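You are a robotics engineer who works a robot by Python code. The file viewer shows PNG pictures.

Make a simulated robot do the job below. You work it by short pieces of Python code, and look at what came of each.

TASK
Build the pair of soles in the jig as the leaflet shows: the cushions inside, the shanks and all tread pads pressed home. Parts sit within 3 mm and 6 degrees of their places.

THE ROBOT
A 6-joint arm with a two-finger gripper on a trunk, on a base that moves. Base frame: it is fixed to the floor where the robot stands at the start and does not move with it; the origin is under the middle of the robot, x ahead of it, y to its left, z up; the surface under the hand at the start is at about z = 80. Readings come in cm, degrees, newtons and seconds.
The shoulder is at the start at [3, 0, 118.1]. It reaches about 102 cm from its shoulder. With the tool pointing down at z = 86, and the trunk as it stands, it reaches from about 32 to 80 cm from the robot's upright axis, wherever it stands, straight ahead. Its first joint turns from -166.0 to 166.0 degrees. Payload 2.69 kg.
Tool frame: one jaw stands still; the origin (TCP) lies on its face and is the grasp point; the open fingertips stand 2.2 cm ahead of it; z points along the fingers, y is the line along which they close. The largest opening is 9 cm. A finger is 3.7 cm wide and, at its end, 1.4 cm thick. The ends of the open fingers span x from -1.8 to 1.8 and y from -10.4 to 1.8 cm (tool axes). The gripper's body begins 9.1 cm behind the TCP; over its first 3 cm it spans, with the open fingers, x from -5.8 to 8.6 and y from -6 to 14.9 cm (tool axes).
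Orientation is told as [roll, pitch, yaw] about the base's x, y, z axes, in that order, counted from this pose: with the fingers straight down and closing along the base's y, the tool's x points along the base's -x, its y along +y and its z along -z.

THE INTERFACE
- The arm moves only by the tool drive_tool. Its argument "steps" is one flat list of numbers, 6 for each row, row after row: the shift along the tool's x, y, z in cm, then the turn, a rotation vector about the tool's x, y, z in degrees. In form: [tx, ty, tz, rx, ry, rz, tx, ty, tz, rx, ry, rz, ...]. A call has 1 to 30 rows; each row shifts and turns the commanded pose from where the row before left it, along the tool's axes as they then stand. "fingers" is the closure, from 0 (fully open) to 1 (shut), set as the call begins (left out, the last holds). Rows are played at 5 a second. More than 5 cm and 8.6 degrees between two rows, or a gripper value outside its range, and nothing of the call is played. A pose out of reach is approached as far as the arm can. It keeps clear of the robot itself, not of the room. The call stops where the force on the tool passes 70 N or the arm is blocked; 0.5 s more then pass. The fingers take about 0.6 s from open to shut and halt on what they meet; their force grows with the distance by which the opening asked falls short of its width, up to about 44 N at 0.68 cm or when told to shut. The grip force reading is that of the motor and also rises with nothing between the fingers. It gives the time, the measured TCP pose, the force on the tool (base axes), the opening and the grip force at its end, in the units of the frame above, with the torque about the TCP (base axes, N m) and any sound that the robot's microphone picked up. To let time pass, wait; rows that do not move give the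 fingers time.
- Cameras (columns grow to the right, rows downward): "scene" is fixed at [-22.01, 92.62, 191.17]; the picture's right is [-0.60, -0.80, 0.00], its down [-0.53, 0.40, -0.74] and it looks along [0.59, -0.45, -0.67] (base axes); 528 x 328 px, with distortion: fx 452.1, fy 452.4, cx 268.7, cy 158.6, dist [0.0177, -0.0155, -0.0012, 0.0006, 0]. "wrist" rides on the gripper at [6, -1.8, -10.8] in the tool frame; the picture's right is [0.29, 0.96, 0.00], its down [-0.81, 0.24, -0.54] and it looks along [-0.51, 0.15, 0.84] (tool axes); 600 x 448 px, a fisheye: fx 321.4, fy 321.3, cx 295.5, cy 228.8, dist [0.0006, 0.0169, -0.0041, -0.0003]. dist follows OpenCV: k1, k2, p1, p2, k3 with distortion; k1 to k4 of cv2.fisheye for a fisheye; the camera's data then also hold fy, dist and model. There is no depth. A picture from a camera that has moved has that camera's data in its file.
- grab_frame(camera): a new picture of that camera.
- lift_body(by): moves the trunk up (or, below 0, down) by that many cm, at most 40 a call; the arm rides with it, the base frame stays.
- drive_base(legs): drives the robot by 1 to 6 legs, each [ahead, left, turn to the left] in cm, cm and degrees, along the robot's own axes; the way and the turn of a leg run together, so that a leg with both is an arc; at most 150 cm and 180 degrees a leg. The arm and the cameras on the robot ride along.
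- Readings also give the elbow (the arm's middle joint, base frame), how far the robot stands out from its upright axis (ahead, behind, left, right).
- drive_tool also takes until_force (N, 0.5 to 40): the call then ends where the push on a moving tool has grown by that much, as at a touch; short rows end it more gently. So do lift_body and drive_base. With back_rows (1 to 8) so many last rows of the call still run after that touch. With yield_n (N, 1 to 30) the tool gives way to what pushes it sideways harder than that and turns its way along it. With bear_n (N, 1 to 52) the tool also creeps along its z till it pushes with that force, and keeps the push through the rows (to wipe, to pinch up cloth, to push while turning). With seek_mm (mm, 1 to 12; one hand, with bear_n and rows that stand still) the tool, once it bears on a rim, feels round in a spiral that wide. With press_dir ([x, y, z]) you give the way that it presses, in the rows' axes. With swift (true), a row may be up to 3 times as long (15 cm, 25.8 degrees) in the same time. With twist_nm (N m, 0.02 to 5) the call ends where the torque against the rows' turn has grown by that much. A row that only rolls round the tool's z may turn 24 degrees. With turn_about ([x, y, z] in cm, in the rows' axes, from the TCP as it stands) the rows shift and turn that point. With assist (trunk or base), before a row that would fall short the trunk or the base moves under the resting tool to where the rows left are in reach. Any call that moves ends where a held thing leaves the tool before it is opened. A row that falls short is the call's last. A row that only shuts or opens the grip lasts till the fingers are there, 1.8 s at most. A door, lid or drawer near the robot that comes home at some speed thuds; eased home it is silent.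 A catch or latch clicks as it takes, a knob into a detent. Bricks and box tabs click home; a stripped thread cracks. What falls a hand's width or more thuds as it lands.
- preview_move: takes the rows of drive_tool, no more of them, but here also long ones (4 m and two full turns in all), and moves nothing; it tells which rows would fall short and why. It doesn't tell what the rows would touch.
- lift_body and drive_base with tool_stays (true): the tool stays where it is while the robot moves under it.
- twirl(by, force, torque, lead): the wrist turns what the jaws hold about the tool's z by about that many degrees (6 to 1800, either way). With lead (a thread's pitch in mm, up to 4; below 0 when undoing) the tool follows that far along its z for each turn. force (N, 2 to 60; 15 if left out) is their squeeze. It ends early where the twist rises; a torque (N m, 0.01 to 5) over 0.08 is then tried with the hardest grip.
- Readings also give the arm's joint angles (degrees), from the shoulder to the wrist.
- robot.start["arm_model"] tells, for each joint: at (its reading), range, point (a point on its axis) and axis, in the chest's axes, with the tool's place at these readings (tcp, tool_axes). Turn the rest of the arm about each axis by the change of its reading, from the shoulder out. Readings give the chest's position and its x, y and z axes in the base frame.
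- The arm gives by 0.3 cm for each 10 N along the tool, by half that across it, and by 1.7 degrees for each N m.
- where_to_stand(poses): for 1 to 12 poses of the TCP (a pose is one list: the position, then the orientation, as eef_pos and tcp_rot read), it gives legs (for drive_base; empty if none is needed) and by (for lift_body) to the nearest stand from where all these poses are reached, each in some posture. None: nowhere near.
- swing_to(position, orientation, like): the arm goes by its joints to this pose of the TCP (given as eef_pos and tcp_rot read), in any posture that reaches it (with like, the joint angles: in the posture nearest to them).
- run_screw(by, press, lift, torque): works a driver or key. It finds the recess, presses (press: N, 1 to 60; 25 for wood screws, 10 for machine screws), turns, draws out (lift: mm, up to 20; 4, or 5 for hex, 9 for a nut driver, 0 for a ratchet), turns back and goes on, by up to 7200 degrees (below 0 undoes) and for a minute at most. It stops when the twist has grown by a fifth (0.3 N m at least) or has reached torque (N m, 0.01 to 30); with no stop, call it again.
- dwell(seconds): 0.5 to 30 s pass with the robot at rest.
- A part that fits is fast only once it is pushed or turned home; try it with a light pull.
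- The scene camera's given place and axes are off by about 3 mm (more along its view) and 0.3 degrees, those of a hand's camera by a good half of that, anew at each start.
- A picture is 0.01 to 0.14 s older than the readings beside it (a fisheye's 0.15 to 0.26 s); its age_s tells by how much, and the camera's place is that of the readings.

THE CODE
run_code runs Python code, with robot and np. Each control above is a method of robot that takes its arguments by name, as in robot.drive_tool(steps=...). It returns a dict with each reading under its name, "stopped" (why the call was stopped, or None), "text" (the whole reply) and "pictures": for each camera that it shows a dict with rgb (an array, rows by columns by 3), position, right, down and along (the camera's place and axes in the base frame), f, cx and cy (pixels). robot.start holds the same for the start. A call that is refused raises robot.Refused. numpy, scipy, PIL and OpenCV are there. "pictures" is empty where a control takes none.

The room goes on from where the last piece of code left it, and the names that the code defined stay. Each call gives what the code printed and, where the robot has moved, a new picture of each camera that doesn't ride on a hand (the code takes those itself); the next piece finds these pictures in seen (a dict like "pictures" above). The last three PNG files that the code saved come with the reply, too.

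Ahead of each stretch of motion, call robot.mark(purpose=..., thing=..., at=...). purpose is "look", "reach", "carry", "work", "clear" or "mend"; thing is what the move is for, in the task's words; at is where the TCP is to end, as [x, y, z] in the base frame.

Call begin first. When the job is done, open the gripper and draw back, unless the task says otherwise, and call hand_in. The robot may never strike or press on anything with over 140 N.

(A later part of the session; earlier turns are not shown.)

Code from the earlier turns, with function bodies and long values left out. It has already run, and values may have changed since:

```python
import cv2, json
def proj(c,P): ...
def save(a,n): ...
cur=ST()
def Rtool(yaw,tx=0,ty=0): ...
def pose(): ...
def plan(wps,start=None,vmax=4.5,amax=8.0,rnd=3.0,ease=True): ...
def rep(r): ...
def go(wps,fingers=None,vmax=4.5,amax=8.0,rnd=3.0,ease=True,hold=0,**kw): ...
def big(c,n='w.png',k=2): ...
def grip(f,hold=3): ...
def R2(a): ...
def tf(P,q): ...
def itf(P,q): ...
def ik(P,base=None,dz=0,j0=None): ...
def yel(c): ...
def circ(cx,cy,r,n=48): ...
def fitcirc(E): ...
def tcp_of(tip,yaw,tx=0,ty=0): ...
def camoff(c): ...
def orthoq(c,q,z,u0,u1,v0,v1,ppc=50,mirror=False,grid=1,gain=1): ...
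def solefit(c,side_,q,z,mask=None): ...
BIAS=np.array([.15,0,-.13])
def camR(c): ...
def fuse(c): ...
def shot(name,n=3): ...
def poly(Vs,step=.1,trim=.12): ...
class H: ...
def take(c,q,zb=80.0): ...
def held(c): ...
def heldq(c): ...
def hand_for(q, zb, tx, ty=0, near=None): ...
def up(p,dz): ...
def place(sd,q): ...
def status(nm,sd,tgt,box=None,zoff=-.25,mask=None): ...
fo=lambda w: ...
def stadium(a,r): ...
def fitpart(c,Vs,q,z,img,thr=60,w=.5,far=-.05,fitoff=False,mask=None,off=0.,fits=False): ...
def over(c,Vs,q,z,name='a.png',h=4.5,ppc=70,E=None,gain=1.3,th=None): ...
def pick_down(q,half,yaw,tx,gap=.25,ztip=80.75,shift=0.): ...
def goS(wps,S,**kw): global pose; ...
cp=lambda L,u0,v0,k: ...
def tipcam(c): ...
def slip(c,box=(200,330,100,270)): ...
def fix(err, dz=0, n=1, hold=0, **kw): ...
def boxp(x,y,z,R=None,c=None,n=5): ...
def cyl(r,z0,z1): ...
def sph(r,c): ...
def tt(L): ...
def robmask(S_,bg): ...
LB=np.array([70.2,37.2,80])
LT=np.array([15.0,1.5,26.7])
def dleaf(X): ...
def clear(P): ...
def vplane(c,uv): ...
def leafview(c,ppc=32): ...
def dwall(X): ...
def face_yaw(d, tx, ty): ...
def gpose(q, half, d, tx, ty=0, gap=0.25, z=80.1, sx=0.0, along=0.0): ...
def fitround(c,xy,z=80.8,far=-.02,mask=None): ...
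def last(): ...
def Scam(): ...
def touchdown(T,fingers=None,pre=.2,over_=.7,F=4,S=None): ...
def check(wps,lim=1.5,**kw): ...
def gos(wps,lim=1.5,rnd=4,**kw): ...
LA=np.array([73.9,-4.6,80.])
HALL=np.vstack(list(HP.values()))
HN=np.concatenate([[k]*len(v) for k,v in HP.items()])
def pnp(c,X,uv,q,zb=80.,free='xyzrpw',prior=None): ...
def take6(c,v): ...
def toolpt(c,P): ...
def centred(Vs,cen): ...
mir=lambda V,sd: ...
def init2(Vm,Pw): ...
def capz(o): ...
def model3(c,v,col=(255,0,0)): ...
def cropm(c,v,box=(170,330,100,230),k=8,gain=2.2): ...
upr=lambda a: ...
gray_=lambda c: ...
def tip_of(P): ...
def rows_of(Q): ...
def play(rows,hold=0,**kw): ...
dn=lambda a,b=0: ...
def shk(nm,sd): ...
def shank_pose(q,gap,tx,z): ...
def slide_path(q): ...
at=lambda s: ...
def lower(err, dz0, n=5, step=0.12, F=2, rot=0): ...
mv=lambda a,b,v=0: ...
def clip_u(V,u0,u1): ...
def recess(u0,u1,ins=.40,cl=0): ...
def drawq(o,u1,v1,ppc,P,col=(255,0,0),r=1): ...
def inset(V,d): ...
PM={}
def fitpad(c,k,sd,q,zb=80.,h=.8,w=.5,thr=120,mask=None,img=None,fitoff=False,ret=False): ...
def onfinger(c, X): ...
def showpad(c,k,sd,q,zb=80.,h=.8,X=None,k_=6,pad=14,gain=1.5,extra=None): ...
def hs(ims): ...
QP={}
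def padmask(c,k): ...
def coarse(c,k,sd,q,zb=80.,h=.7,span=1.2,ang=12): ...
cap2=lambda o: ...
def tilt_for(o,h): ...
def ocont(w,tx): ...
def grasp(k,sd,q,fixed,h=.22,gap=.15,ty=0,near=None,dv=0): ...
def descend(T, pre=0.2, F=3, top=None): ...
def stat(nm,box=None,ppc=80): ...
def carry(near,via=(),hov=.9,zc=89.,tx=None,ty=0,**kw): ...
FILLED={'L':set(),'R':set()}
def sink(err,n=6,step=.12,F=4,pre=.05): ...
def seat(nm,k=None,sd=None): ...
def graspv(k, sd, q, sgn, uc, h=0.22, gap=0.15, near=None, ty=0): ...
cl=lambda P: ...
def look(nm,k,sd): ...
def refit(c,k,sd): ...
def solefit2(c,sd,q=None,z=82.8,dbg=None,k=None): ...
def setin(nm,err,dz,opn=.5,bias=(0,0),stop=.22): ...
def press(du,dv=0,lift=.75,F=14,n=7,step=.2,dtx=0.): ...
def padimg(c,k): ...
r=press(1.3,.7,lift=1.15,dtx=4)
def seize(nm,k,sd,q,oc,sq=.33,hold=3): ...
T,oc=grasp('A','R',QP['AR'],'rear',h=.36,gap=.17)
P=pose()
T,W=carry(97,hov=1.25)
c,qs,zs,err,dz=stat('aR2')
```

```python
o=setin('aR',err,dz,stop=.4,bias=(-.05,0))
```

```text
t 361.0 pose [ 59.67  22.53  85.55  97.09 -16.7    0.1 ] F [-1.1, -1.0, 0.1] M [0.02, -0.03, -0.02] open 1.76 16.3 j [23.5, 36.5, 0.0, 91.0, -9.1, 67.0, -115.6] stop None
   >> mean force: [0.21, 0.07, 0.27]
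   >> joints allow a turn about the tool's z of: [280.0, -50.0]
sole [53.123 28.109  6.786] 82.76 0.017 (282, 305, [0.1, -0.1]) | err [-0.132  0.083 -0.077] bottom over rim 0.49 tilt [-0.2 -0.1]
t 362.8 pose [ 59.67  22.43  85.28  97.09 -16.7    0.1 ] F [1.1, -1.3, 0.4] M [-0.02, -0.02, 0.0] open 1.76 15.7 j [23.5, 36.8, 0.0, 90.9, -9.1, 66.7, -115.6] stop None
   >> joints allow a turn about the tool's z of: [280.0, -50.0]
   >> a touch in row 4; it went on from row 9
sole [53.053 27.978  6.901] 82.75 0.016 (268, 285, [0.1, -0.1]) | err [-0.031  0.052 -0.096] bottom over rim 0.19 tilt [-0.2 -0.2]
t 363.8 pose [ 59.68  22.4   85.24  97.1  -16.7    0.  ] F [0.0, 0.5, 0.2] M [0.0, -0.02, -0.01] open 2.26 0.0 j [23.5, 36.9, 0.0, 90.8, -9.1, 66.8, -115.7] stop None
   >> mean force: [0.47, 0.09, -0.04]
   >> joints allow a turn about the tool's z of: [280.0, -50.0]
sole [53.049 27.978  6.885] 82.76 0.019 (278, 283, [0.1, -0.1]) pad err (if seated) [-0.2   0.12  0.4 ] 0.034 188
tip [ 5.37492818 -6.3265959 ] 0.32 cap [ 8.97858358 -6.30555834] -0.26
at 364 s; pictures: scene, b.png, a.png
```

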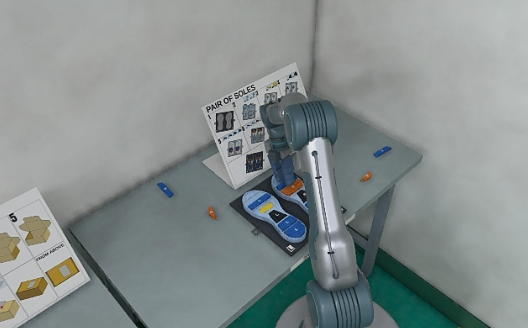

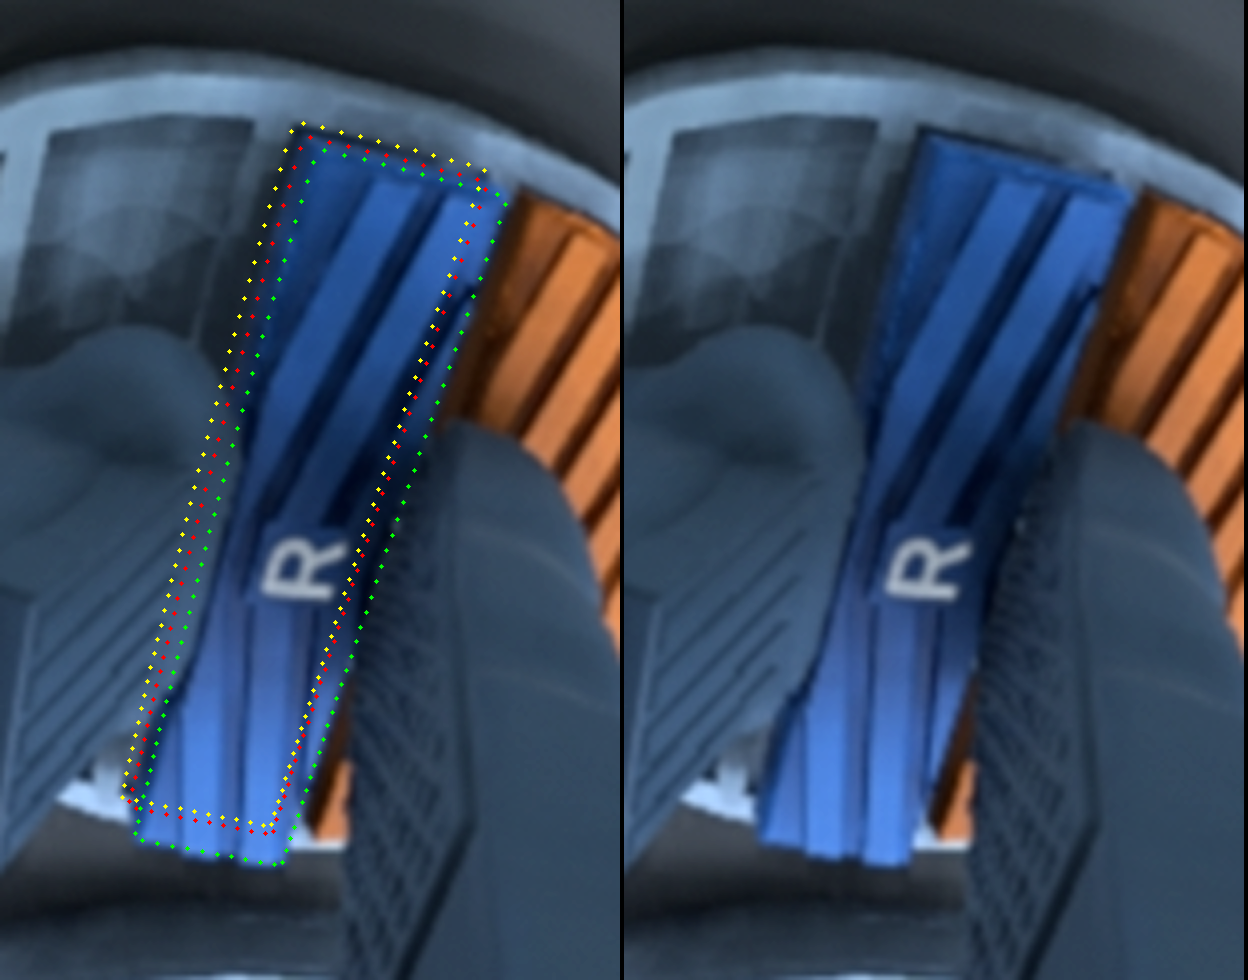

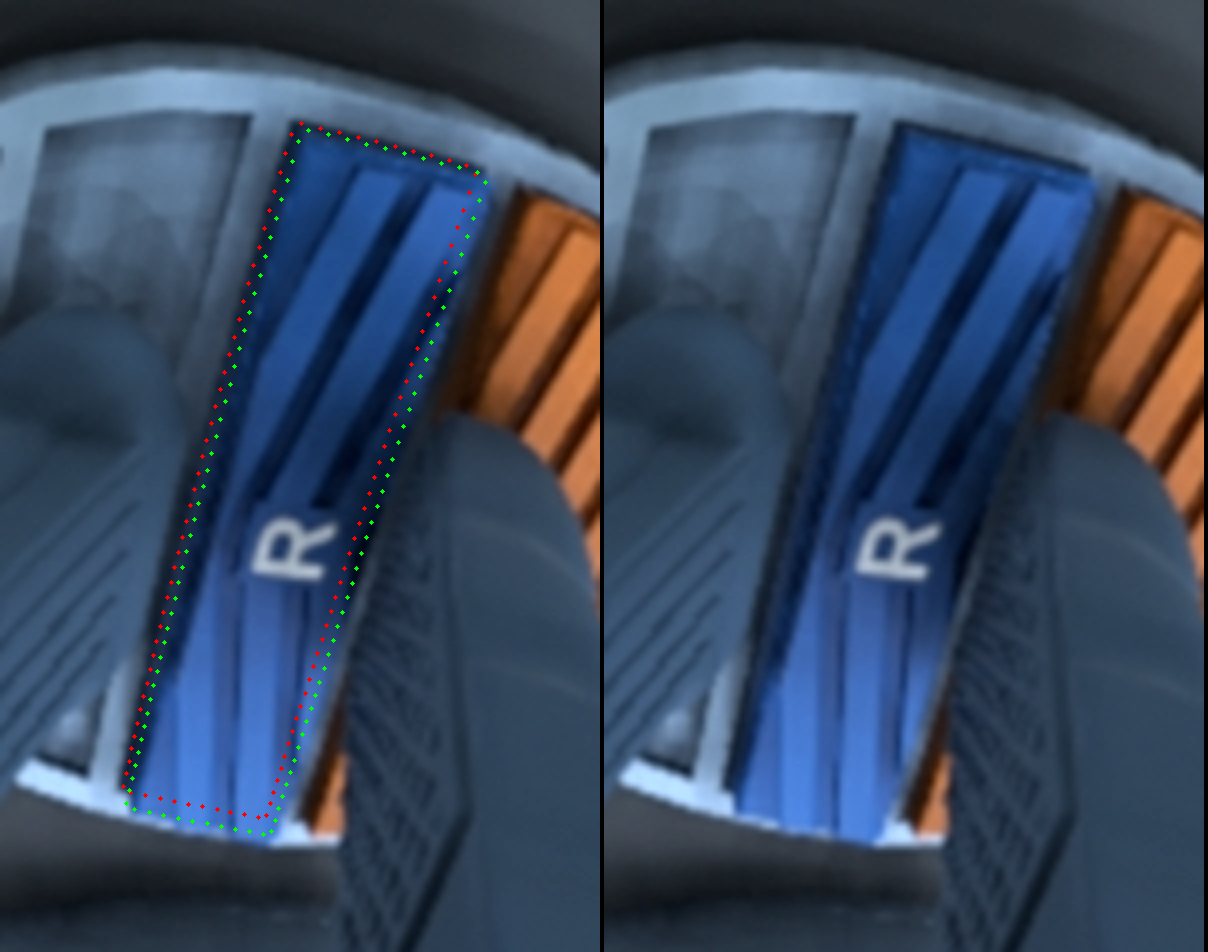

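```python
robot.mark(purpose='work',thing=H.name,at=[60.9,22.7,85.6])
r=press(1.3,.15,lift=.8,dtx=6)
snap='snap' in r['text']
r=robot.dwell(seconds=.5);cur.r=r
c,qs,zs,err=seat('aR6');big(c,'b.png')
if snap: FILLED['R'].add('A')
for b in [(15,20),(15,16),(16,18),(14,14)]:
    T,oc=graspv('band','L',QP['bandL'],1,.9,near=100);T2,_=grasp('B','R',QP['BR'],'rear',near=0,h=.36,dv=0);T3,_=grasp('toe','L',QP['toeL'],'rear',near=-90,h=.36)
    print(b,ik(T,base=b),ik(T2,base=b),ik(T3,base=b))
print(cur.r['chest position'])
```

```text
t 366.7 pose [ 60.83  22.81  85.52  97.08 -10.7    0.2 ] F [-0.6, 0.0, 2.5] M [0.01, -0.05, -0.01] open 2.26 0.0 j [24.0, 34.9, 0.0, 93.1, -6.4, 61.1, -117.2] stop stopped in row 11: the force on the tool changed by as much as was asked; the commanded pose now lies on the row's line, as far along as the tool got
   >> joints allow a turn about the tool's z of: [290.0, -50.0]
   >> heard: snap
   >> stopped in row 11: the force on the tool changed by as much as was asked; the commanded pose now lies on the row's line, as far along as the tool got
sole [53.067 28.065  6.751] 82.74 0.018 (325, 332, [0.0, -0.0]) pad err (if seated) [-0.    0.01 -0.  ] 0.016 174
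tip [ 6.7999387 -6.1559027] 0.5 cap [10.3406493  -6.12789748] 0.31
(15, 20) (array([  26.3,   89.3,   20.5,   -9.8,   77.6, -140.7]), 0.0) (array([-23.2,  74.9,  52.8,  23.6,  48.2,   4.7]), 0.0) (array([  50. ,   47.9,  138. ,  131.9,   24.3, -102.6]), 0.0)
(15, 16) (array([  23.6,   81.7,   36.8,   -9.8,   69.4, -136.6]), 0.0) (array([-26. ,  78.3,  45.2,  22.1,  51.2,   9.6]), 0.0) (array([  45. ,   48.1,  142.4,  142.1,   28.1, -108.5]), 0.0)
(16, 18) (array([  25.3,   81.4,   37.4,  -10.1,   68.8, -138.1]), 0.0) (array([-24.9,  74.8,  53.1,  23.6,  47.5,   6.3]), 0.0) (array([  49. ,   48. ,  141.3,  137.7,   26.8, -107.9]), 0.0)
(14, 14) (array([  21.9,   82.2,   35.7,   -9.5,   70.3, -135.1]), 0.0) (array([-27. ,  83.2,  34.6,  20.5,  56.2,  13.2]), 0.0) (array([  40.8,   48.2,  143.4,  146.1,   29.4, -108.4]), 0.0)
[8.74, 46.77, 98.14]
at 367 s; pictures: scene, a.png, b.png
```

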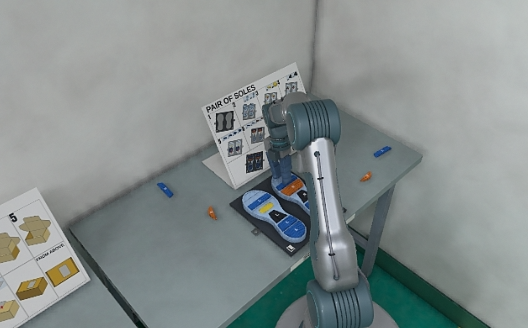

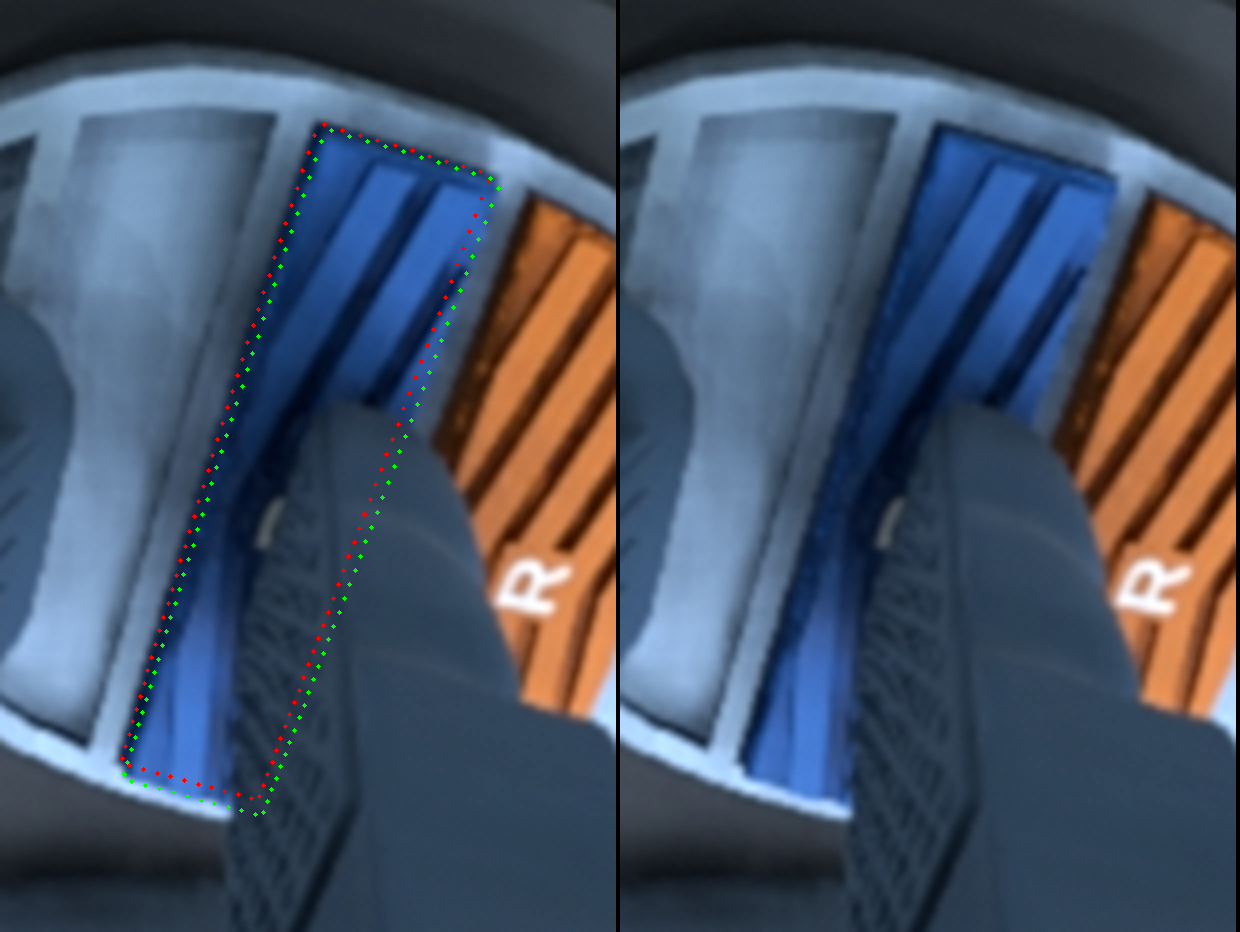

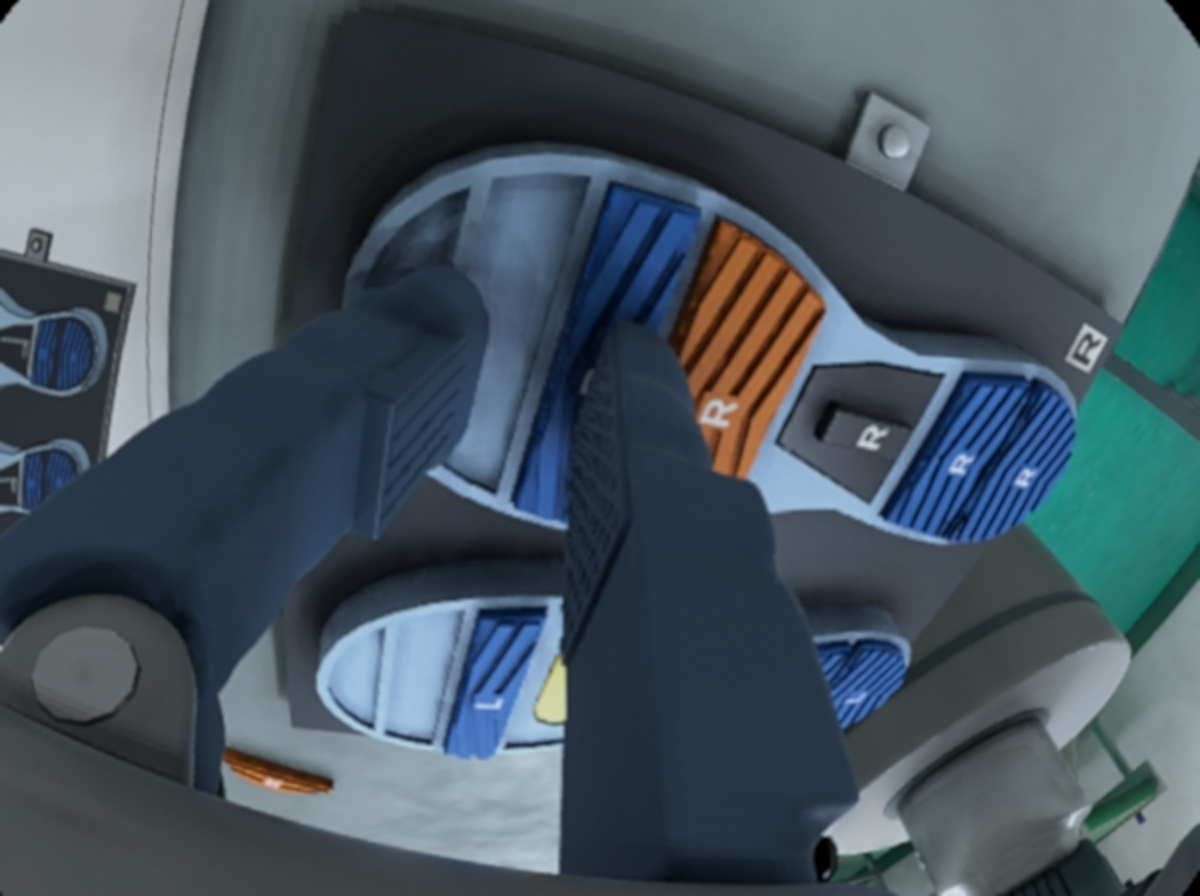

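```python
print(pose());print(cur.r['text'])
print(PM['band'],PM['B'],PM['toe'])
s=robot.grab_frame(camera='scene')
print(s.keys())
```

```text
[ 60.83        22.81        85.52        97.08144654 -10.59995675   0.20114546]
t: 367.2
eef_pos: [60.83, 22.81, 85.52]
tcp_rot: [10.6, 0.2, 97.1]
wrist_force: [0.9, 0.4, 2.4]
mean force: [0.26, 0.19, 2.76]
moment: [-0.04, 0.02, 0.01]
opening: 2.26
grip_force: 0.0
joint angles: [24.0, 34.9, 0.0, 93.1, -6.4, 61.0, -117.2]
elbow: [35.67, 36.38, 129.35]
trunk travel left (down, up): [-5.0, 49.0]
robot x, y, heading: [8.18, 47.0, 0.5]
stands out: [62.5, 27.0, 27.0, 32.6]
chest position: [8.74, 46.77, 98.14]
chest axes: [[1.0, 0.005, -0.003], [-0.005, 1.0, 0.0011], [0.003, -0.0011, 1.0]]
[[ 1.72499998 -4.37220088]
 [ 1.72499998  4.37220088]
 [ 0.68220926  4.22491314]
 [-0.15842167  3.98287413]
 [-0.66908589  3.7871847 ]
 [-1.72499998  3.2944752 ]
 [-1.72499998 -3.51943533]
 [-0.32217231 -4.10180409]
 [ 0.80167564 -4.29889648]] [[-0.92000015  4.105159  ]
 [-0.92000015 -4.105159  ]
 [-0.03496556 -3.76877148]
 [ 0.92000015 -3.22878333]
 [ 0.92000015  3.59498976]
 [ 0.66591137  3.7129295 ]
 [-0.07048579  3.96634779]] [[-0.83610774  3.06658509]
 [-0.83610774 -3.06658509]
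 [-0.54971028 -2.82941601]
 [-0.31065021 -2.57942402]
 [ 0.06045798 -2.10782154]
 [ 0.24613169 -1.81704729]
 [ 0.54728368 -1.1418335 ]
 [ 0.7896439  -0.23804439]
 [ 0.83610774  0.29984839]
 [ 0.81358443  0.6466894 ]
 [ 0.698608    1.16625503]
 [ 0.55208609  1.51835934]
 [ 0.28655292  2.00728935]
 [-0.33041664  2.69513795]
 [-0.61724033  2.92900293]]
dict_keys(['stopped', 'text', 'taken', 'pictures'])
at 367 s; pictures: none, as the robot has not moved
```

```python
c=s['pictures']['scene']
save(cv2.resize(c['rgb'],None,fx=2.5,fy=2.5,interpolation=cv2.INTER_CUBIC),'a.png')
Tb,ocb=graspv('band','L',QP['bandL'],1,.9,near=100);print(Tb,ocb,cl(Tb))
TBL,ocB=grasp('B','L',QP['BL'],'rear',h=.36,gap=.17,near=97);print(TBL,ocB,cl(TBL))
TtL,oct=grasp('toe','L',QP['toeL'],'rear',h=.36,gap=.17,near=0);print(TtL,oct,cl(TtL))
TtL2,oct=grasp('toe','L',QP['toeL'],'front',h=.36,gap=.17,near=97);print(TtL2,oct,cl(TtL2))
TBR,_=grasp('B','R',QP['BR'],'rear',h=.36,gap=.17,near=0);print(TBR,cl(TBR))
TBR2,_=grasp('B','R',QP['BR'],'front',h=.36,gap=.17,near=180);print(TBR2,cl(TBR2))
TtR,_=grasp('toe','R',QP['toeR'],'rear',h=.36,gap=.17,near=150);print(TtR,cl(TtR))
TtR2,_=grasp('toe','R',QP['toeR'],'front',h=.36,gap=.17,near=0);print(TtR2,cl(TtR2))
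```

```text
[ 83.20710785 -15.99943834  82.50251677 117.411      -11.9256118    0.        ] 8.409166931412349 (5.0, 'wrist', 3.7, 'cam')
[ 52.56546144 -17.74112443  82.57531548  91.063      -18.58162153   0.        ] 1.5271331219806452 (18.0, 'motor', 3.6, 'cam')
[ 47.74309985  -3.42696714  82.54730279 -79.895      -20.74960822   0.        ] 1.321672938876596 (21.1, 'lamp', 21.6, 'lamp')
[ 46.82033583  -3.35153392  82.54730279 100.105      -20.74960822   0.        ] 1.321672938876596 (19.1, 'motor', 19.5, 'cam')
[ 83.99906892  56.45250342  82.57531548   3.531      -18.58162153   0.        ] (4.7, 'wrist', 1.5, 'lamp')
[ 84.07293108  55.25549658  82.57531548 183.531      -18.58162153   0.        ] (4.6, 'lamp', -0.5, 'cam')
[ 65.56655094  48.44881411  82.54730279 165.149      -20.74960822   0.        ] (9.6, 'fix', 16.5, 'cam')
[ 65.5677246   49.37465546  82.54730279 -14.851      -20.74960822   0.        ] (7.5, 'mov', 18.6, 'lamp')
at 367 s; pictures: a.png
```

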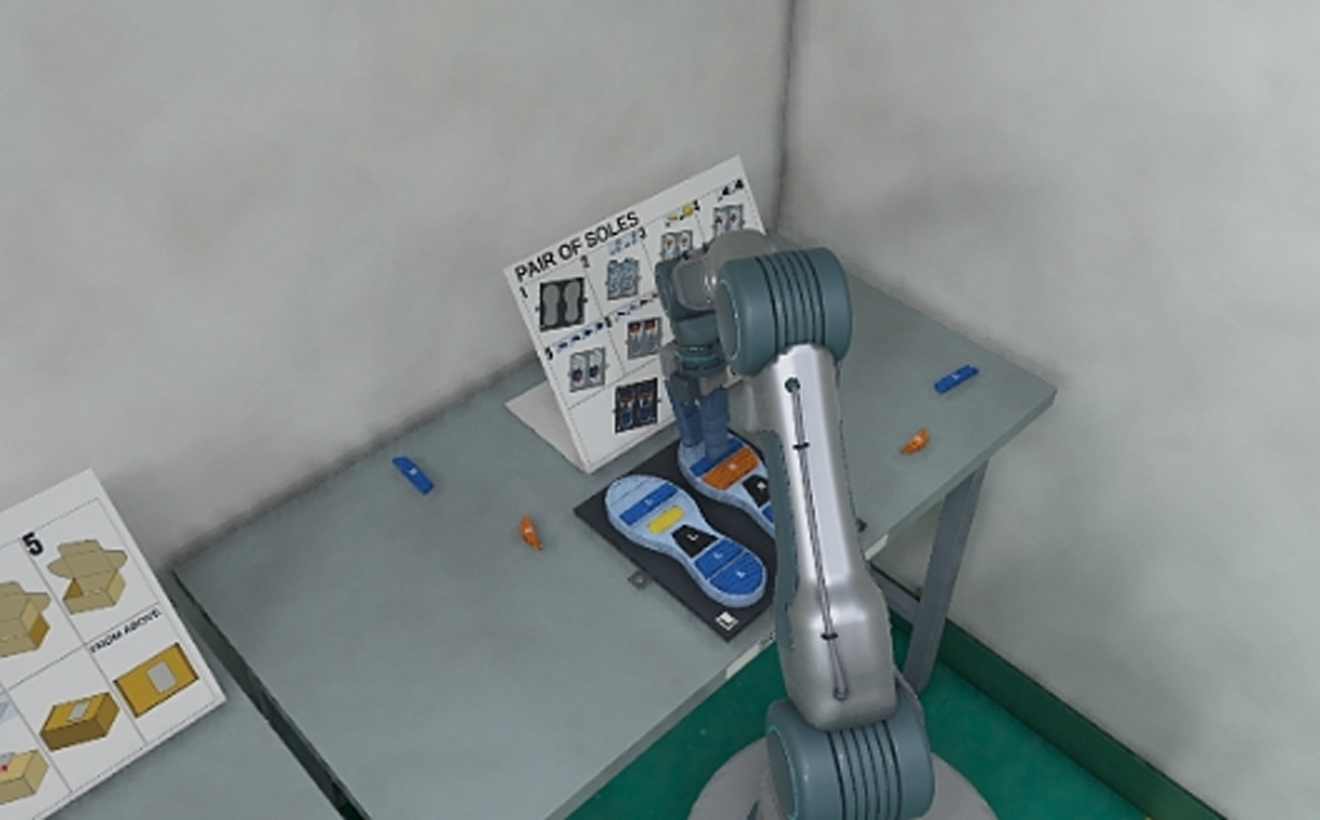

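```python
print(LA,LB,LT,set(HN))
Pl=np.array([57,34,85.5,6.6,-12,0.]);
for b in [(15,17),(15,18),(16,18),(15,20),(14,14),(15,12),(13,10)]:
    print(b)
    for nm,T in (('band',Tb),('band+6',up(Tb,6)),('placeband',Pl),('BL',TBL),('toeLr',TtL),('toeLf',TtL2),('BR',TBR),('BR+6',up(TBR,6)),('toeR',TtR),('toeRf',TtR2)):
        print('   ',nm,*ik(T,base=b,dz=-20))
```

```text
[73.9 -4.6 80. ] [70.2 37.2 80. ] [15.   1.5 26.7] {np.str_('flange'), np.str_('cam'), np.str_('motor'), np.str_('arm'), np.str_('lamp'), np.str_('box'), np.str_('mov'), np.str_('fix'), np.str_('wrist')}
(15, 17)
    band [  24.3   65.9   38.3   -9.4   83.4 -139.7] 0.0
    band+6 [  24.3   64.3   32.4   -9.3   90.8 -140.9] 0.0
    placeband [-16.7  16.3 126.1  19.8  37.1  -5.4] 0.0
    BL [  39.9   33.8  102.9  -14.1   58.4 -121.6] 0.0
    toeLr [ 46.3  10.8 144.8  55.1  21.  -17.5] 0.0
    toeLf [  27.5   21.3  126.9  -16.4   49.7 -114.7] 0.0
    BR [-25.3  60.1  51.1  19.3  63.   14.1] 0.0
    BR+6 [-25.3  57.3  47.4  18.4  69.1  16.4] 0.0
    toeR [ -38.3   44.4   83.   -13.    70.  -120.2] 0.0
    toeRf [-27.8  30.8 109.3  32.   29.2  16.3] 0.0
(15, 18)
    band [  24.9   67.2   35.6   -9.4   84.6 -140.6] 0.0
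    band+6 [  24.9   66.    28.8   -9.4   92.5 -141.9] 0.0
    placeband [-15.3  16.  126.6  19.8  37.2  -6.8] 0.0
    BL [  40.7   34.5  101.5  -14.3   58.8 -122.5] 0.0
    toeLr [ 47.6  11.6 143.6  53.8  21.7 -17.4] 0.0
    toeLf [  28.7   21.7  126.1  -16.8   49.9 -115.7] 0.0
    BR [-24.6  59.2  52.9  19.5  62.3  13.1] 0.0
    BR+6 [-24.6  56.3  49.4  18.6  68.4  15.4] 0.0
    toeR [ -37.6   43.6   84.5  -13.3   69.1 -120.6] 0.0
    toeRf [-26.8  30.4 110.2  32.6  29.2  14.7] 0.0
(16, 18)
    band [  25.3   64.4   41.3   -9.5   81.7 -140.4] 0.0
    band+6 [  25.3   62.5   36.1   -9.4   88.8 -141.6] 0.0
    placeband [-15.7  14.9 128.2  20.1  36.6  -6.8] 0.0
    BL [  41.4   33.7  103.1  -14.6   58.  -122.8] 0.0
    toeLr [ 48.9  10.9 144.7  54.2  21.9 -19.2] 0.0
    toeLf [  29.4   20.9  127.6  -17.2   49.1 -115.8] 0.0
    BR [-25.   57.4  56.5  19.8  60.5  12.7] 0.0
    BR+6 [-25.   54.3  53.2  18.8  66.5  15.1] 0.0
    toeR [ -38.1   42.7   86.4  -13.2   68.3 -119.9] 0.0
    toeRf [-27.3  29.5 111.9  33.3  28.4  14.4] 0.0
(15, 20)
    band [  26.3   70.7   28.5   -9.6   88.  -142.5] 0.0
    band+6 [  26.3   72.7   15.2   -9.7   99.1 -144.4] 0.0
    placeband [-12.6  15.4 127.4  19.8  37.5  -9.6] 0.0
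    BL [  42.2   35.9   98.8  -14.6   59.8 -124.1] 0.0
    toeLr [ 49.9  13.  141.3  51.4  23.1 -17.1] 0.0
    toeLf [  31.    22.7  124.4  -17.6   50.2 -117.5] 0.0
    BR [-23.2  57.6  56.1  19.9  61.2  11. ] 0.0
    BR+6 [-23.2  54.5  52.9  18.9  67.2  13.4] 0.0
    toeR [ -36.1   42.1   87.5  -13.9   67.5 -121.5] 0.0
    toeRf [-24.8  29.5 111.8  33.7  29.3  11.6] 0.0
(14, 14)
    band [  21.9   65.2   39.8   -9.    83.  -137.3] 0.0
    band+6 [  21.9   63.4   34.2   -9.    90.3 -138.4] 0.0
    placeband [-20.1  18.3 122.9  19.3  37.5  -1.5] 0.0
    BL [  36.7   32.7  105.   -13.2   57.9 -118.9] 0.0
    toeLr [ 40.8   9.5 146.8  58.5  18.7 -15.8] 0.0
    toeLf [  23.1   20.9  127.5  -14.6   50.  -111.7] 0.0
    BR [-27.1  65.6  39.9  18.3  67.8  17.8] 0.0
    BR+6 [-27.1  63.6  34.8  17.6  74.6  20.2] 0.0
    toeR [ -39.8   47.9   76.   -12.3   73.6 -119.8] 0.0
    toeRf [-30.1  33.2 104.7  29.5  30.3  21.2] 0.0
(15, 12)
    band [  20.7   60.9   48.4   -9.    78.9 -135.5] 0.0
    band+6 [  20.7   58.4   44.2   -8.8   85.5 -136.5] 0.0
    placeband [-23.1  18.1 123.2  19.4  36.8   1.4] 0.0
    BL [  35.6   30.6  108.9  -13.1   56.3 -117.5] 0.0
    toeLr [ 39.    8.6 147.   50.6  20.2  -6.4] 0.79
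    toeLf [  21.    19.3  130.4  -13.9   49.1 -110. ] 0.0
    BR [-28.8  65.8  39.5  18.1  67.5  19.6] 0.0
    BR+6 [-28.8  63.8  34.3  17.3  74.3  21.9] 0.0
    toeR [ -41.7   48.7   74.5  -11.6   74.7 -118.3] 0.0
    toeRf [-32.5  33.5 104.3  28.7  29.7  24.1] 0.0
(13, 10)
    band [  18.8   63.9   42.2   -8.6   82.2 -134.1] 0.0
    band+6 [  18.8   61.9   37.2   -8.5   89.3 -135.1] 0.0
    placeband [-24.4  20.9 118.6  18.6  38.2   3.6] 0.0
    BL [  32.5   31.2  107.8  -12.    57.2 -115.3] 0.0
    toeLr [ 33.1   8.8 147.   53.   17.6  -3.2] 0.6
    toeLf [  17.4   20.5  128.3  -12.1   50.4 -107.9] 0.0
    BR [-29.3  79.4  11.6  16.8  80.4  24.6] 0.17
    BR+6 [-29.3  75.1  11.6  16.7  83.5  25.8] 0.48
    toeR [ -41.8   52.9   66.1  -11.4   78.8 -119.1] 0.0
    toeRf [-33.1  36.4  98.6  26.4  32.   27.3] 0.0
at 367 s; pictures: none, as the robot has not moved
```

```python
P=pose();P1=up(P,3.0)
for f in np.linspace(0,1,6): print(cl(P1+np.r_[7.8*f,-28*f,0,0,0,0]))
assert min(cl(P1+np.r_[7.8*f,-28*f,0,0,0,0])[0] for f in np.linspace(0,1,12))>2.5
robot.mark(purpose='clear',thing='long tread strip of the right sole',at=list(map(float,P1[:3])))
go([P1])
robot.mark(purpose='reach',thing='orange tread band of the left sole',at=list(map(float,up(Tb,2)[:3])))
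d=R2(-.5)@np.array([16-8.18,19-47.0])
r=robot.drive_base(legs=[[float(d[0]),float(d[1]),0.]]);cur.r=r;rep(r);print(r['text'])
```

```text
(7.2, 'mov', 25.5, 'wrist')
(6.3, 'mov', 24.6, 'wrist')
(5.4, 'mov', 23.7, 'wrist')
(4.4, 'mov', 22.8, 'wrist')
(3.5, 'mov', 20.7, 'cam')
(2.6, 'mov', 15.0, 'cam')
t 367.8 pose [ 60.73  22.69  88.41  97.08 -10.6    0.2 ] F [0.7, -0.5, -0.2] M [-0.01, 0.01, 0.0] open 2.26 0.0 j [24.0, 32.8, 0.0, 91.9, -6.2, 64.3, -117.6] stop None
   >> joints allow a turn about the tool's z of: [290.0, -50.0]
t 369.8 pose [ 68.67  -5.15  88.63  97.37 -10.7    0.3 ] F [-0.8, 0.4, 0.1] M [0.0, 0.02, -0.01] open 2.26 0.0 j [23.8, 32.6, 0.0, 92.0, -6.2, 64.4, -117.5] stop None
t: 369.8
eef_pos: [68.67, -5.15, 88.63]
tcp_rot: [10.7, 0.3, 97.4]
wrist_force: [-0.8, 0.4, 0.1]
moment: [0.0, 0.02, -0.01]
opening: 2.26
grip_force: 0.0
joint angles: [23.8, 32.6, 0.0, 92.0, -6.2, 64.4, -117.5]
elbow: [42.32, 8.78, 130.44]
trunk travel left (down, up): [-5.0, 49.0]
robot x, y, heading: [16.13, 18.53, 0.6]
stands out: [62.4, 27.0, 27.0, 32.4]
chest position: [16.51, 18.55, 98.12]
chest axes: [[0.9999, 0.0097, -0.003], [-0.0097, 1.0, 0.0009], [0.003, -0.0008, 1.0]]
at 370 s; pictures: scene
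```

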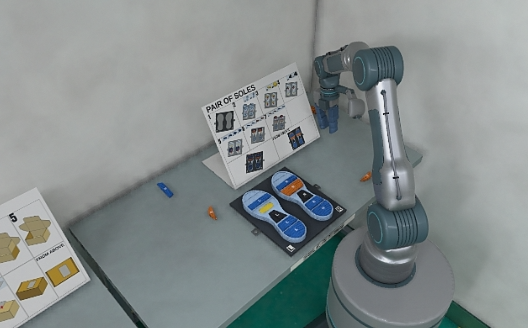

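```python
for n in set(HN):
    X=HALL[HN==n];print(n,X.min(0),X.max(0))
c=shot('bl0');big(c)
P=pose()
W=[np.array([69.5,-13.5,88.3,104,-11,0]),np.array([76,-16.5,86.5,115,-11.9,0]),up(Tb,2.0)]
rows,Q=plan(W,rnd=4)
for q in Q: print(np.round(q,1),cl(q),*ik(q))
```

```text
flange [ -4.  -4. -20.] [  4.   4. -10.]
cam [  5.   -3.6 -14.5] [  8.6   0.2 -10.3]
motor [ -2.5  -6.8 -15.5] [ 2.5  0.  -7.5]
arm [ -1.4   3.  -18.5] [  1.2  11.  -15.5]
lamp [ -6.5170154    8.27831153 -17.53346113] [ 2.51679432 17.18834951 -8.46356267]
box [ -5.5  -1.3 -13. ] [-2.   2.  -9.1]
mov [-2.1 -6.  -8. ] [ 2.1 -3.   1.5]
fix [-1.85  0.   -9.  ] [1.85 2.1  1.9 ]
wrist [ -5.49897527  -5.26118596 -29.31899616] [  5.49870613   5.58581679 -18.27738064]
[ 68.7  -5.2  88.6  97.4 -10.7   0.3] (2.7, 'mov', 15.0, 'cam') [  23.8   33.1   91.4   -6.3   64.7 -117.5] 0.0
[ 68.9  -7.3  88.5  99.1 -10.8   0.2] (2.7, 'mov', 12.9, 'cam') [  25.5   34.5   89.1   -6.8   65.4 -120.7] 0.0
[ 69.4 -11.2  88.3 102.4 -10.9   0.1] (4.3, 'mov', 9.1, 'cam') [  28.4   37.4   84.2   -7.7   66.9 -126.7] 0.0
[ 71.6 -14.3  87.7 107.5 -11.3   0. ] (6.2, 'motor', 6.0, 'cam') [  29.6   42.3   76.2   -8.7   69.4 -132.9] 0.0
[ 75.1 -15.8  86.8 112.8 -11.7   0. ] (6.4, 'motor', 4.5, 'cam') [  29.    48.3   66.5   -9.5   72.8 -137.8] 0.0
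[ 78.9 -16.3  85.7 115.9 -11.9   0. ] (6.4, 'motor', 3.8, 'cam') [  27.7   54.9   55.4   -9.7   77.1 -140.2] 0.0
[ 81.9 -16.1  84.9 117.  -11.9   0. ] (5.6, 'wrist', 3.7, 'cam') [  26.4   61.    44.6   -9.6   81.8 -140.9] 0.0
[ 83.2 -16.   84.5 117.4 -11.9   0. ] (5.2, 'wrist', 3.7, 'cam') [  25.9   64.2   38.5   -9.5   84.5 -141.3] 0.0
at 370 s; pictures: w.png
```

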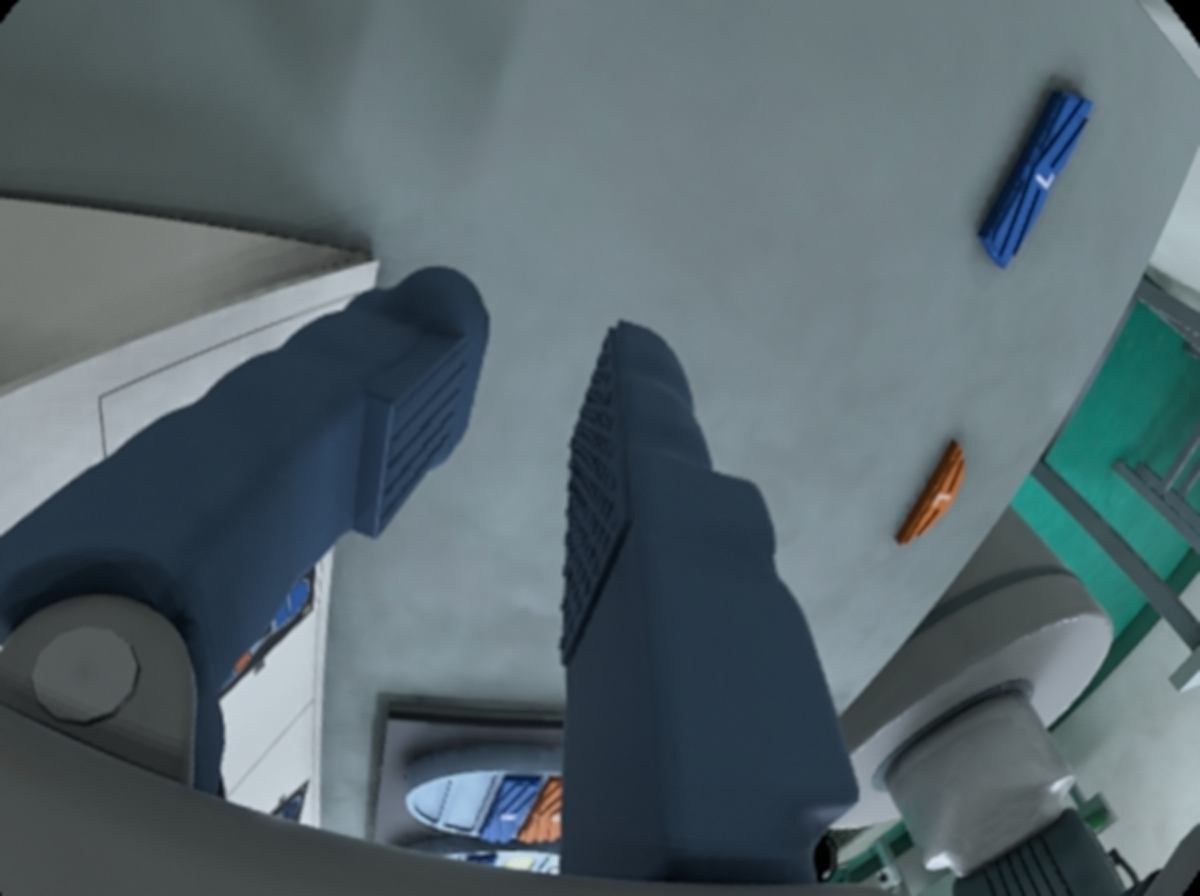

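```python
robot.mark(purpose='reach',thing='orange tread band of the left sole',at=list(map(float,Tb[:3])))
W=[np.array([69.5,-13.5,88.3,104,-11,0]),np.array([76,-16.3,86.7,115,-11.9,0]),up(Tb,2.2)]
check(W,rnd=4);rows,Q=plan(W,rnd=4)
play(rows[:3]);play(rows[3:],hold=2,fingers=0.)
c=look('bl1','band','L');big(c)
```

```text
rows 7 leaf 2.7 mov wall 3.7 cam ikerr 0 jmin [  23.8   33.1   38.4   -9.7   64.7 -141.3] jmax [  29.6   64.2   91.4   -6.3   84.8 -117.5]
t 370.9 pose [ 71.63 -14.39  87.43 107.25 -11.4   -0.5 ] F [0.7, -0.2, -0.5] M [-0.04, 0.01, -0.05] open 2.26 0.0 j [29.7, 42.1, 0.0, 76.5, -8.4, 69.6, -132.9] stop None
   >> joints allow a turn about the tool's z of: [300.0, -40.0]
t 372.2 pose [ 83.36 -16.07  84.72 117.42 -11.8   -0.2 ] F [0.3, -0.2, -0.9] M [0.02, -0.01, 0.0] open 9.01 0.0 j [25.9, 63.2, 0.0, 39.8, -9.4, 84.2, -141.2] stop None
   >> mean force: [0.39, 0.37, -0.41]
   >> joints allow a turn about the tool's z of: [310.0, -30.0]
coarse [ 87.49 -14.75 117.41] 0.98 fit [ 87.461 -14.756 117.452  -0.022   1.   ] 0.019 264
at 372 s; pictures: scene, a.png, w.png
```

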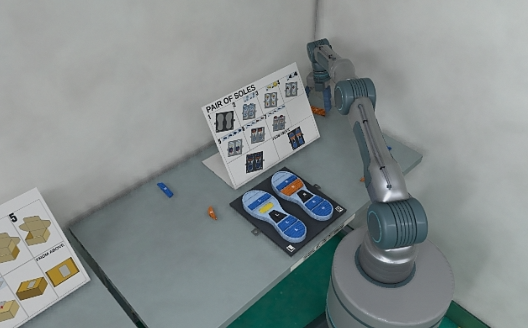

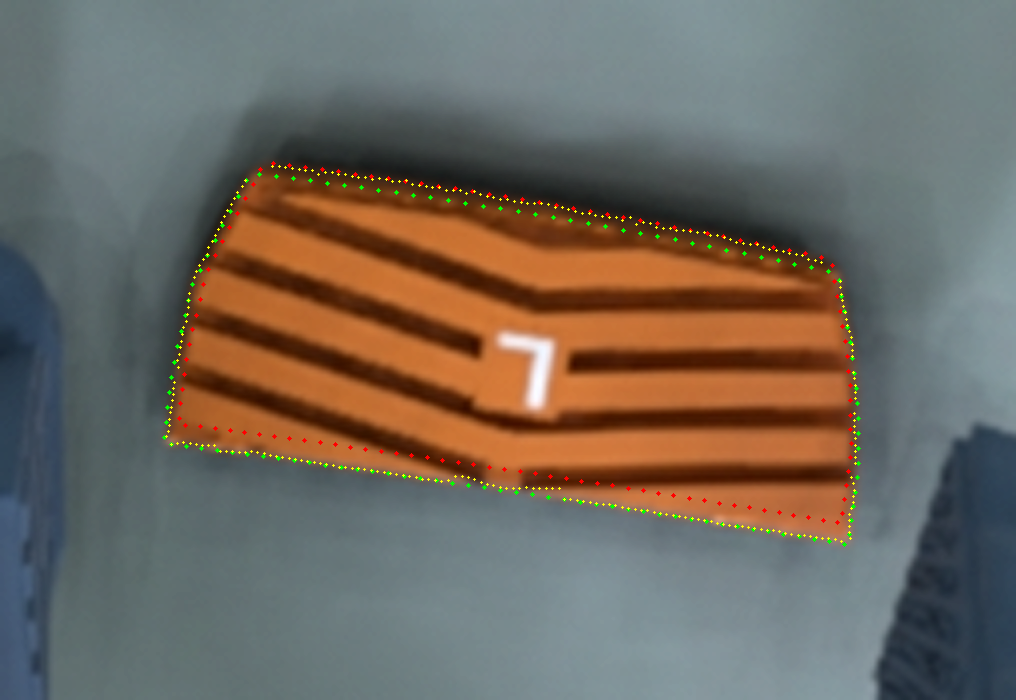

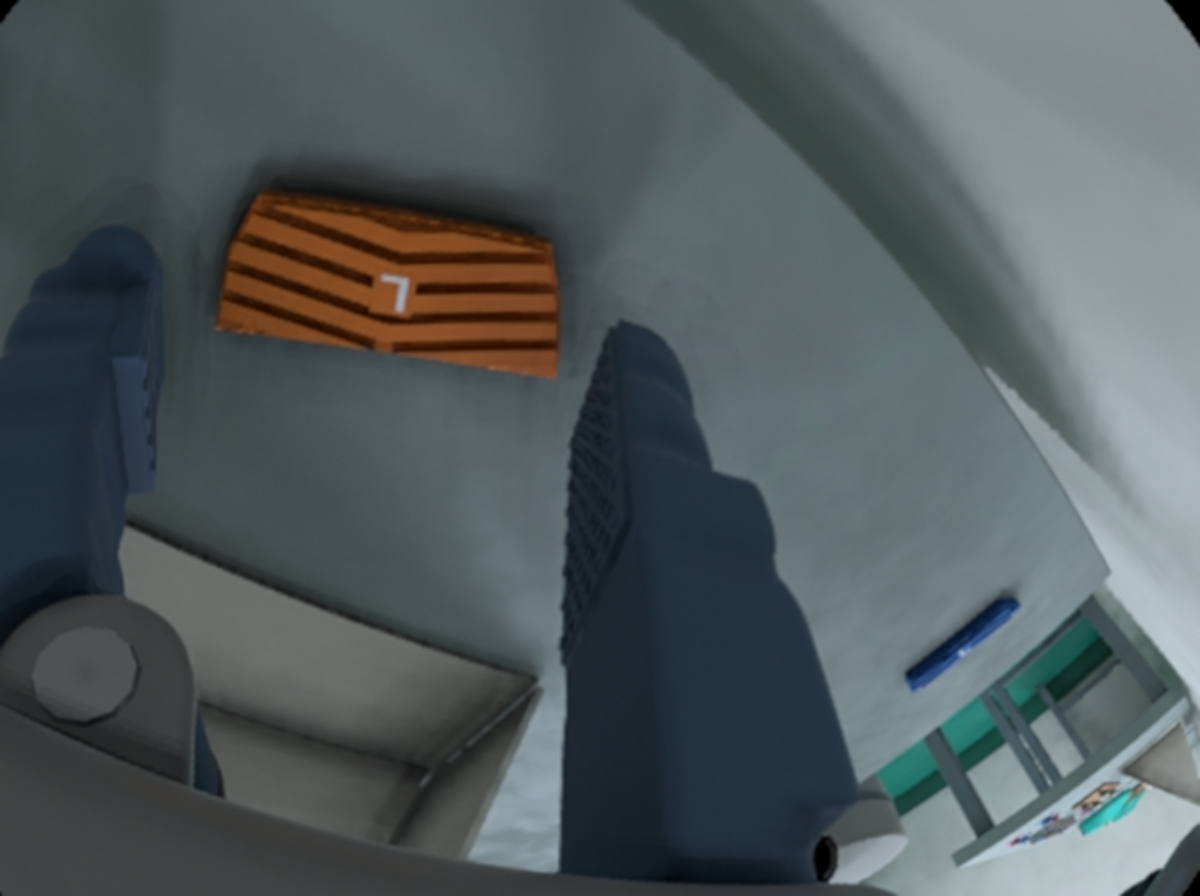

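```python
Tb,ocb=graspv('band','L',QP['bandL'],1,.9,near=100);print(Tb,ocb,cl(Tb),Scam())
Rt=Rtool(*Tb[3:]);k=Tb[:3]+BIAS+Rt@cap2(9.0);t=Tb[:3]+BIAS+Rt@[0,0,2.2]
print('cap',itf([k[:2]],QP['bandL']),k[2],'tip',itf([t[:2]],QP['bandL']),t[2])
k=toolpt(c,cap2(9.0));t=tipcam(c);print('now cap',itf([k[:2]],QP['bandL']),k[2],'tip',itf([t[:2]],QP['bandL']),t[2])
im=cv2.resize(c['rgb'],None,fx=2,fy=2,interpolation=cv2.INTER_CUBIC)
th=np.linspace(0,2*np.pi,40);v=k-np.array(c['position']);v/=np.linalg.norm(v);e1=np.cross(v,[0,0,1.]);e1/=np.linalg.norm(e1);e2=np.cross(v,e1)
for p_ in proj(c,k+.98*(np.cos(th)[:,None]*e1+np.sin(th)[:,None]*e2)): cv2.circle(im,(int(p_[0]*2+1),int(p_[1]*2+1)),1,(255,255,0),-1)
save(cv2.resize(im[150:500,0:400],None,fx=2,fy=2),'a.png')
```

```text
[ 83.09994648 -15.929452    82.50251677 117.452      -11.9256118    0.        ] 8.409166931412349 (4.9, 'wrist', 3.8, 'cam') [ 83.24221844 -16.09765632  84.70216105 117.42066801 -11.7999518   -0.20142085]
cap [[ 0.9        -5.78816483]] 81.2534420434835 tip [[0.9        4.73245686]] 80.22
now cap [[ 0.67588247 -5.84057903]] 83.48410054093696 tip [[0.68524176 4.67712086]] 82.41824978768899
at 372 s; pictures: a.png
```

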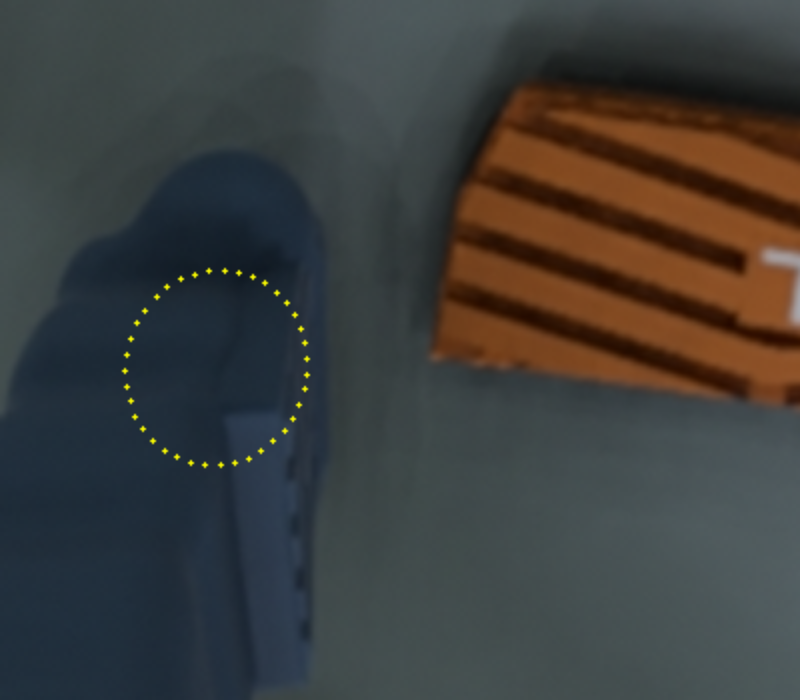

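```python
q=QP['bandL'];psi=-5.;tx=Tb[4];yt=R2(psi)@np.array([0,1.]);h=.22
p=tf([np.array([1.72,4.372])+yt*(.13+.13+(.6-h)*np.tan(np.radians(-tx)))],q)[0];yaw=q[2]+psi
T=np.r_[np.r_[p,80+h]-Rtool(yaw,tx,0)@[0,0,2.2]-BIAS,yaw,tx,0];oc=ocont(8.72,tx);print(T,oc,cl(T),*ik(T))
k=T[:3]+BIAS+Rtool(*T[3:])@cap2(9.0);print('cap',itf([k[:2]],q),k[2])
assert cl(T)[0]>2.5 and cl(T)[2]>2.5
S=Scam();Q=[S,up(S*.3+T*.7,0)]
Q[1][2]=T[2]+1.5
Q+=[up(T,hh) for hh in (.9,.6,.35,.1,-.15,-.4,-.65,-.8)]
r=play(rows_of(Q),until_force=3,back_rows=1);print('z over plan',round(pose()[2]-T[2],2))
if r['stopped'] and pose()[2]-T[2]<.3:
    c=seize('bl2','band','L',q,oc,sq=.3);H.name='orange tread band of the left sole';big(c)
else:
    c=shot('bl2');big(c)
```

```text
[ 82.74405686 -15.20151853  82.50251677 112.452      -11.9256118    0.        ] 8.38529184655929 (4.7, 'wrist', 4.2, 'cam') [  25.6   63.4   43.1   -8.9   81.6 -135.6] 0.0
cap [[ 0.83272267 -5.76962634]] 81.2534420434835
t 374.8 pose [ 82.82 -15.36  82.3  112.58 -11.6    0.2 ] F [0.9, 0.7, 2.2] M [0.12, -0.21, 0.02] open 9.01 0.1 j [25.8, 62.4, 0.0, 45.0, -8.8, 80.2, -135.8] stop None
   >> joints allow a turn about the tool's z of: [300.0, -30.0]
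   >> a touch in row 8; it went on from row 9
z over plan -0.2
at 375 s; pictures: scene, w.png
```

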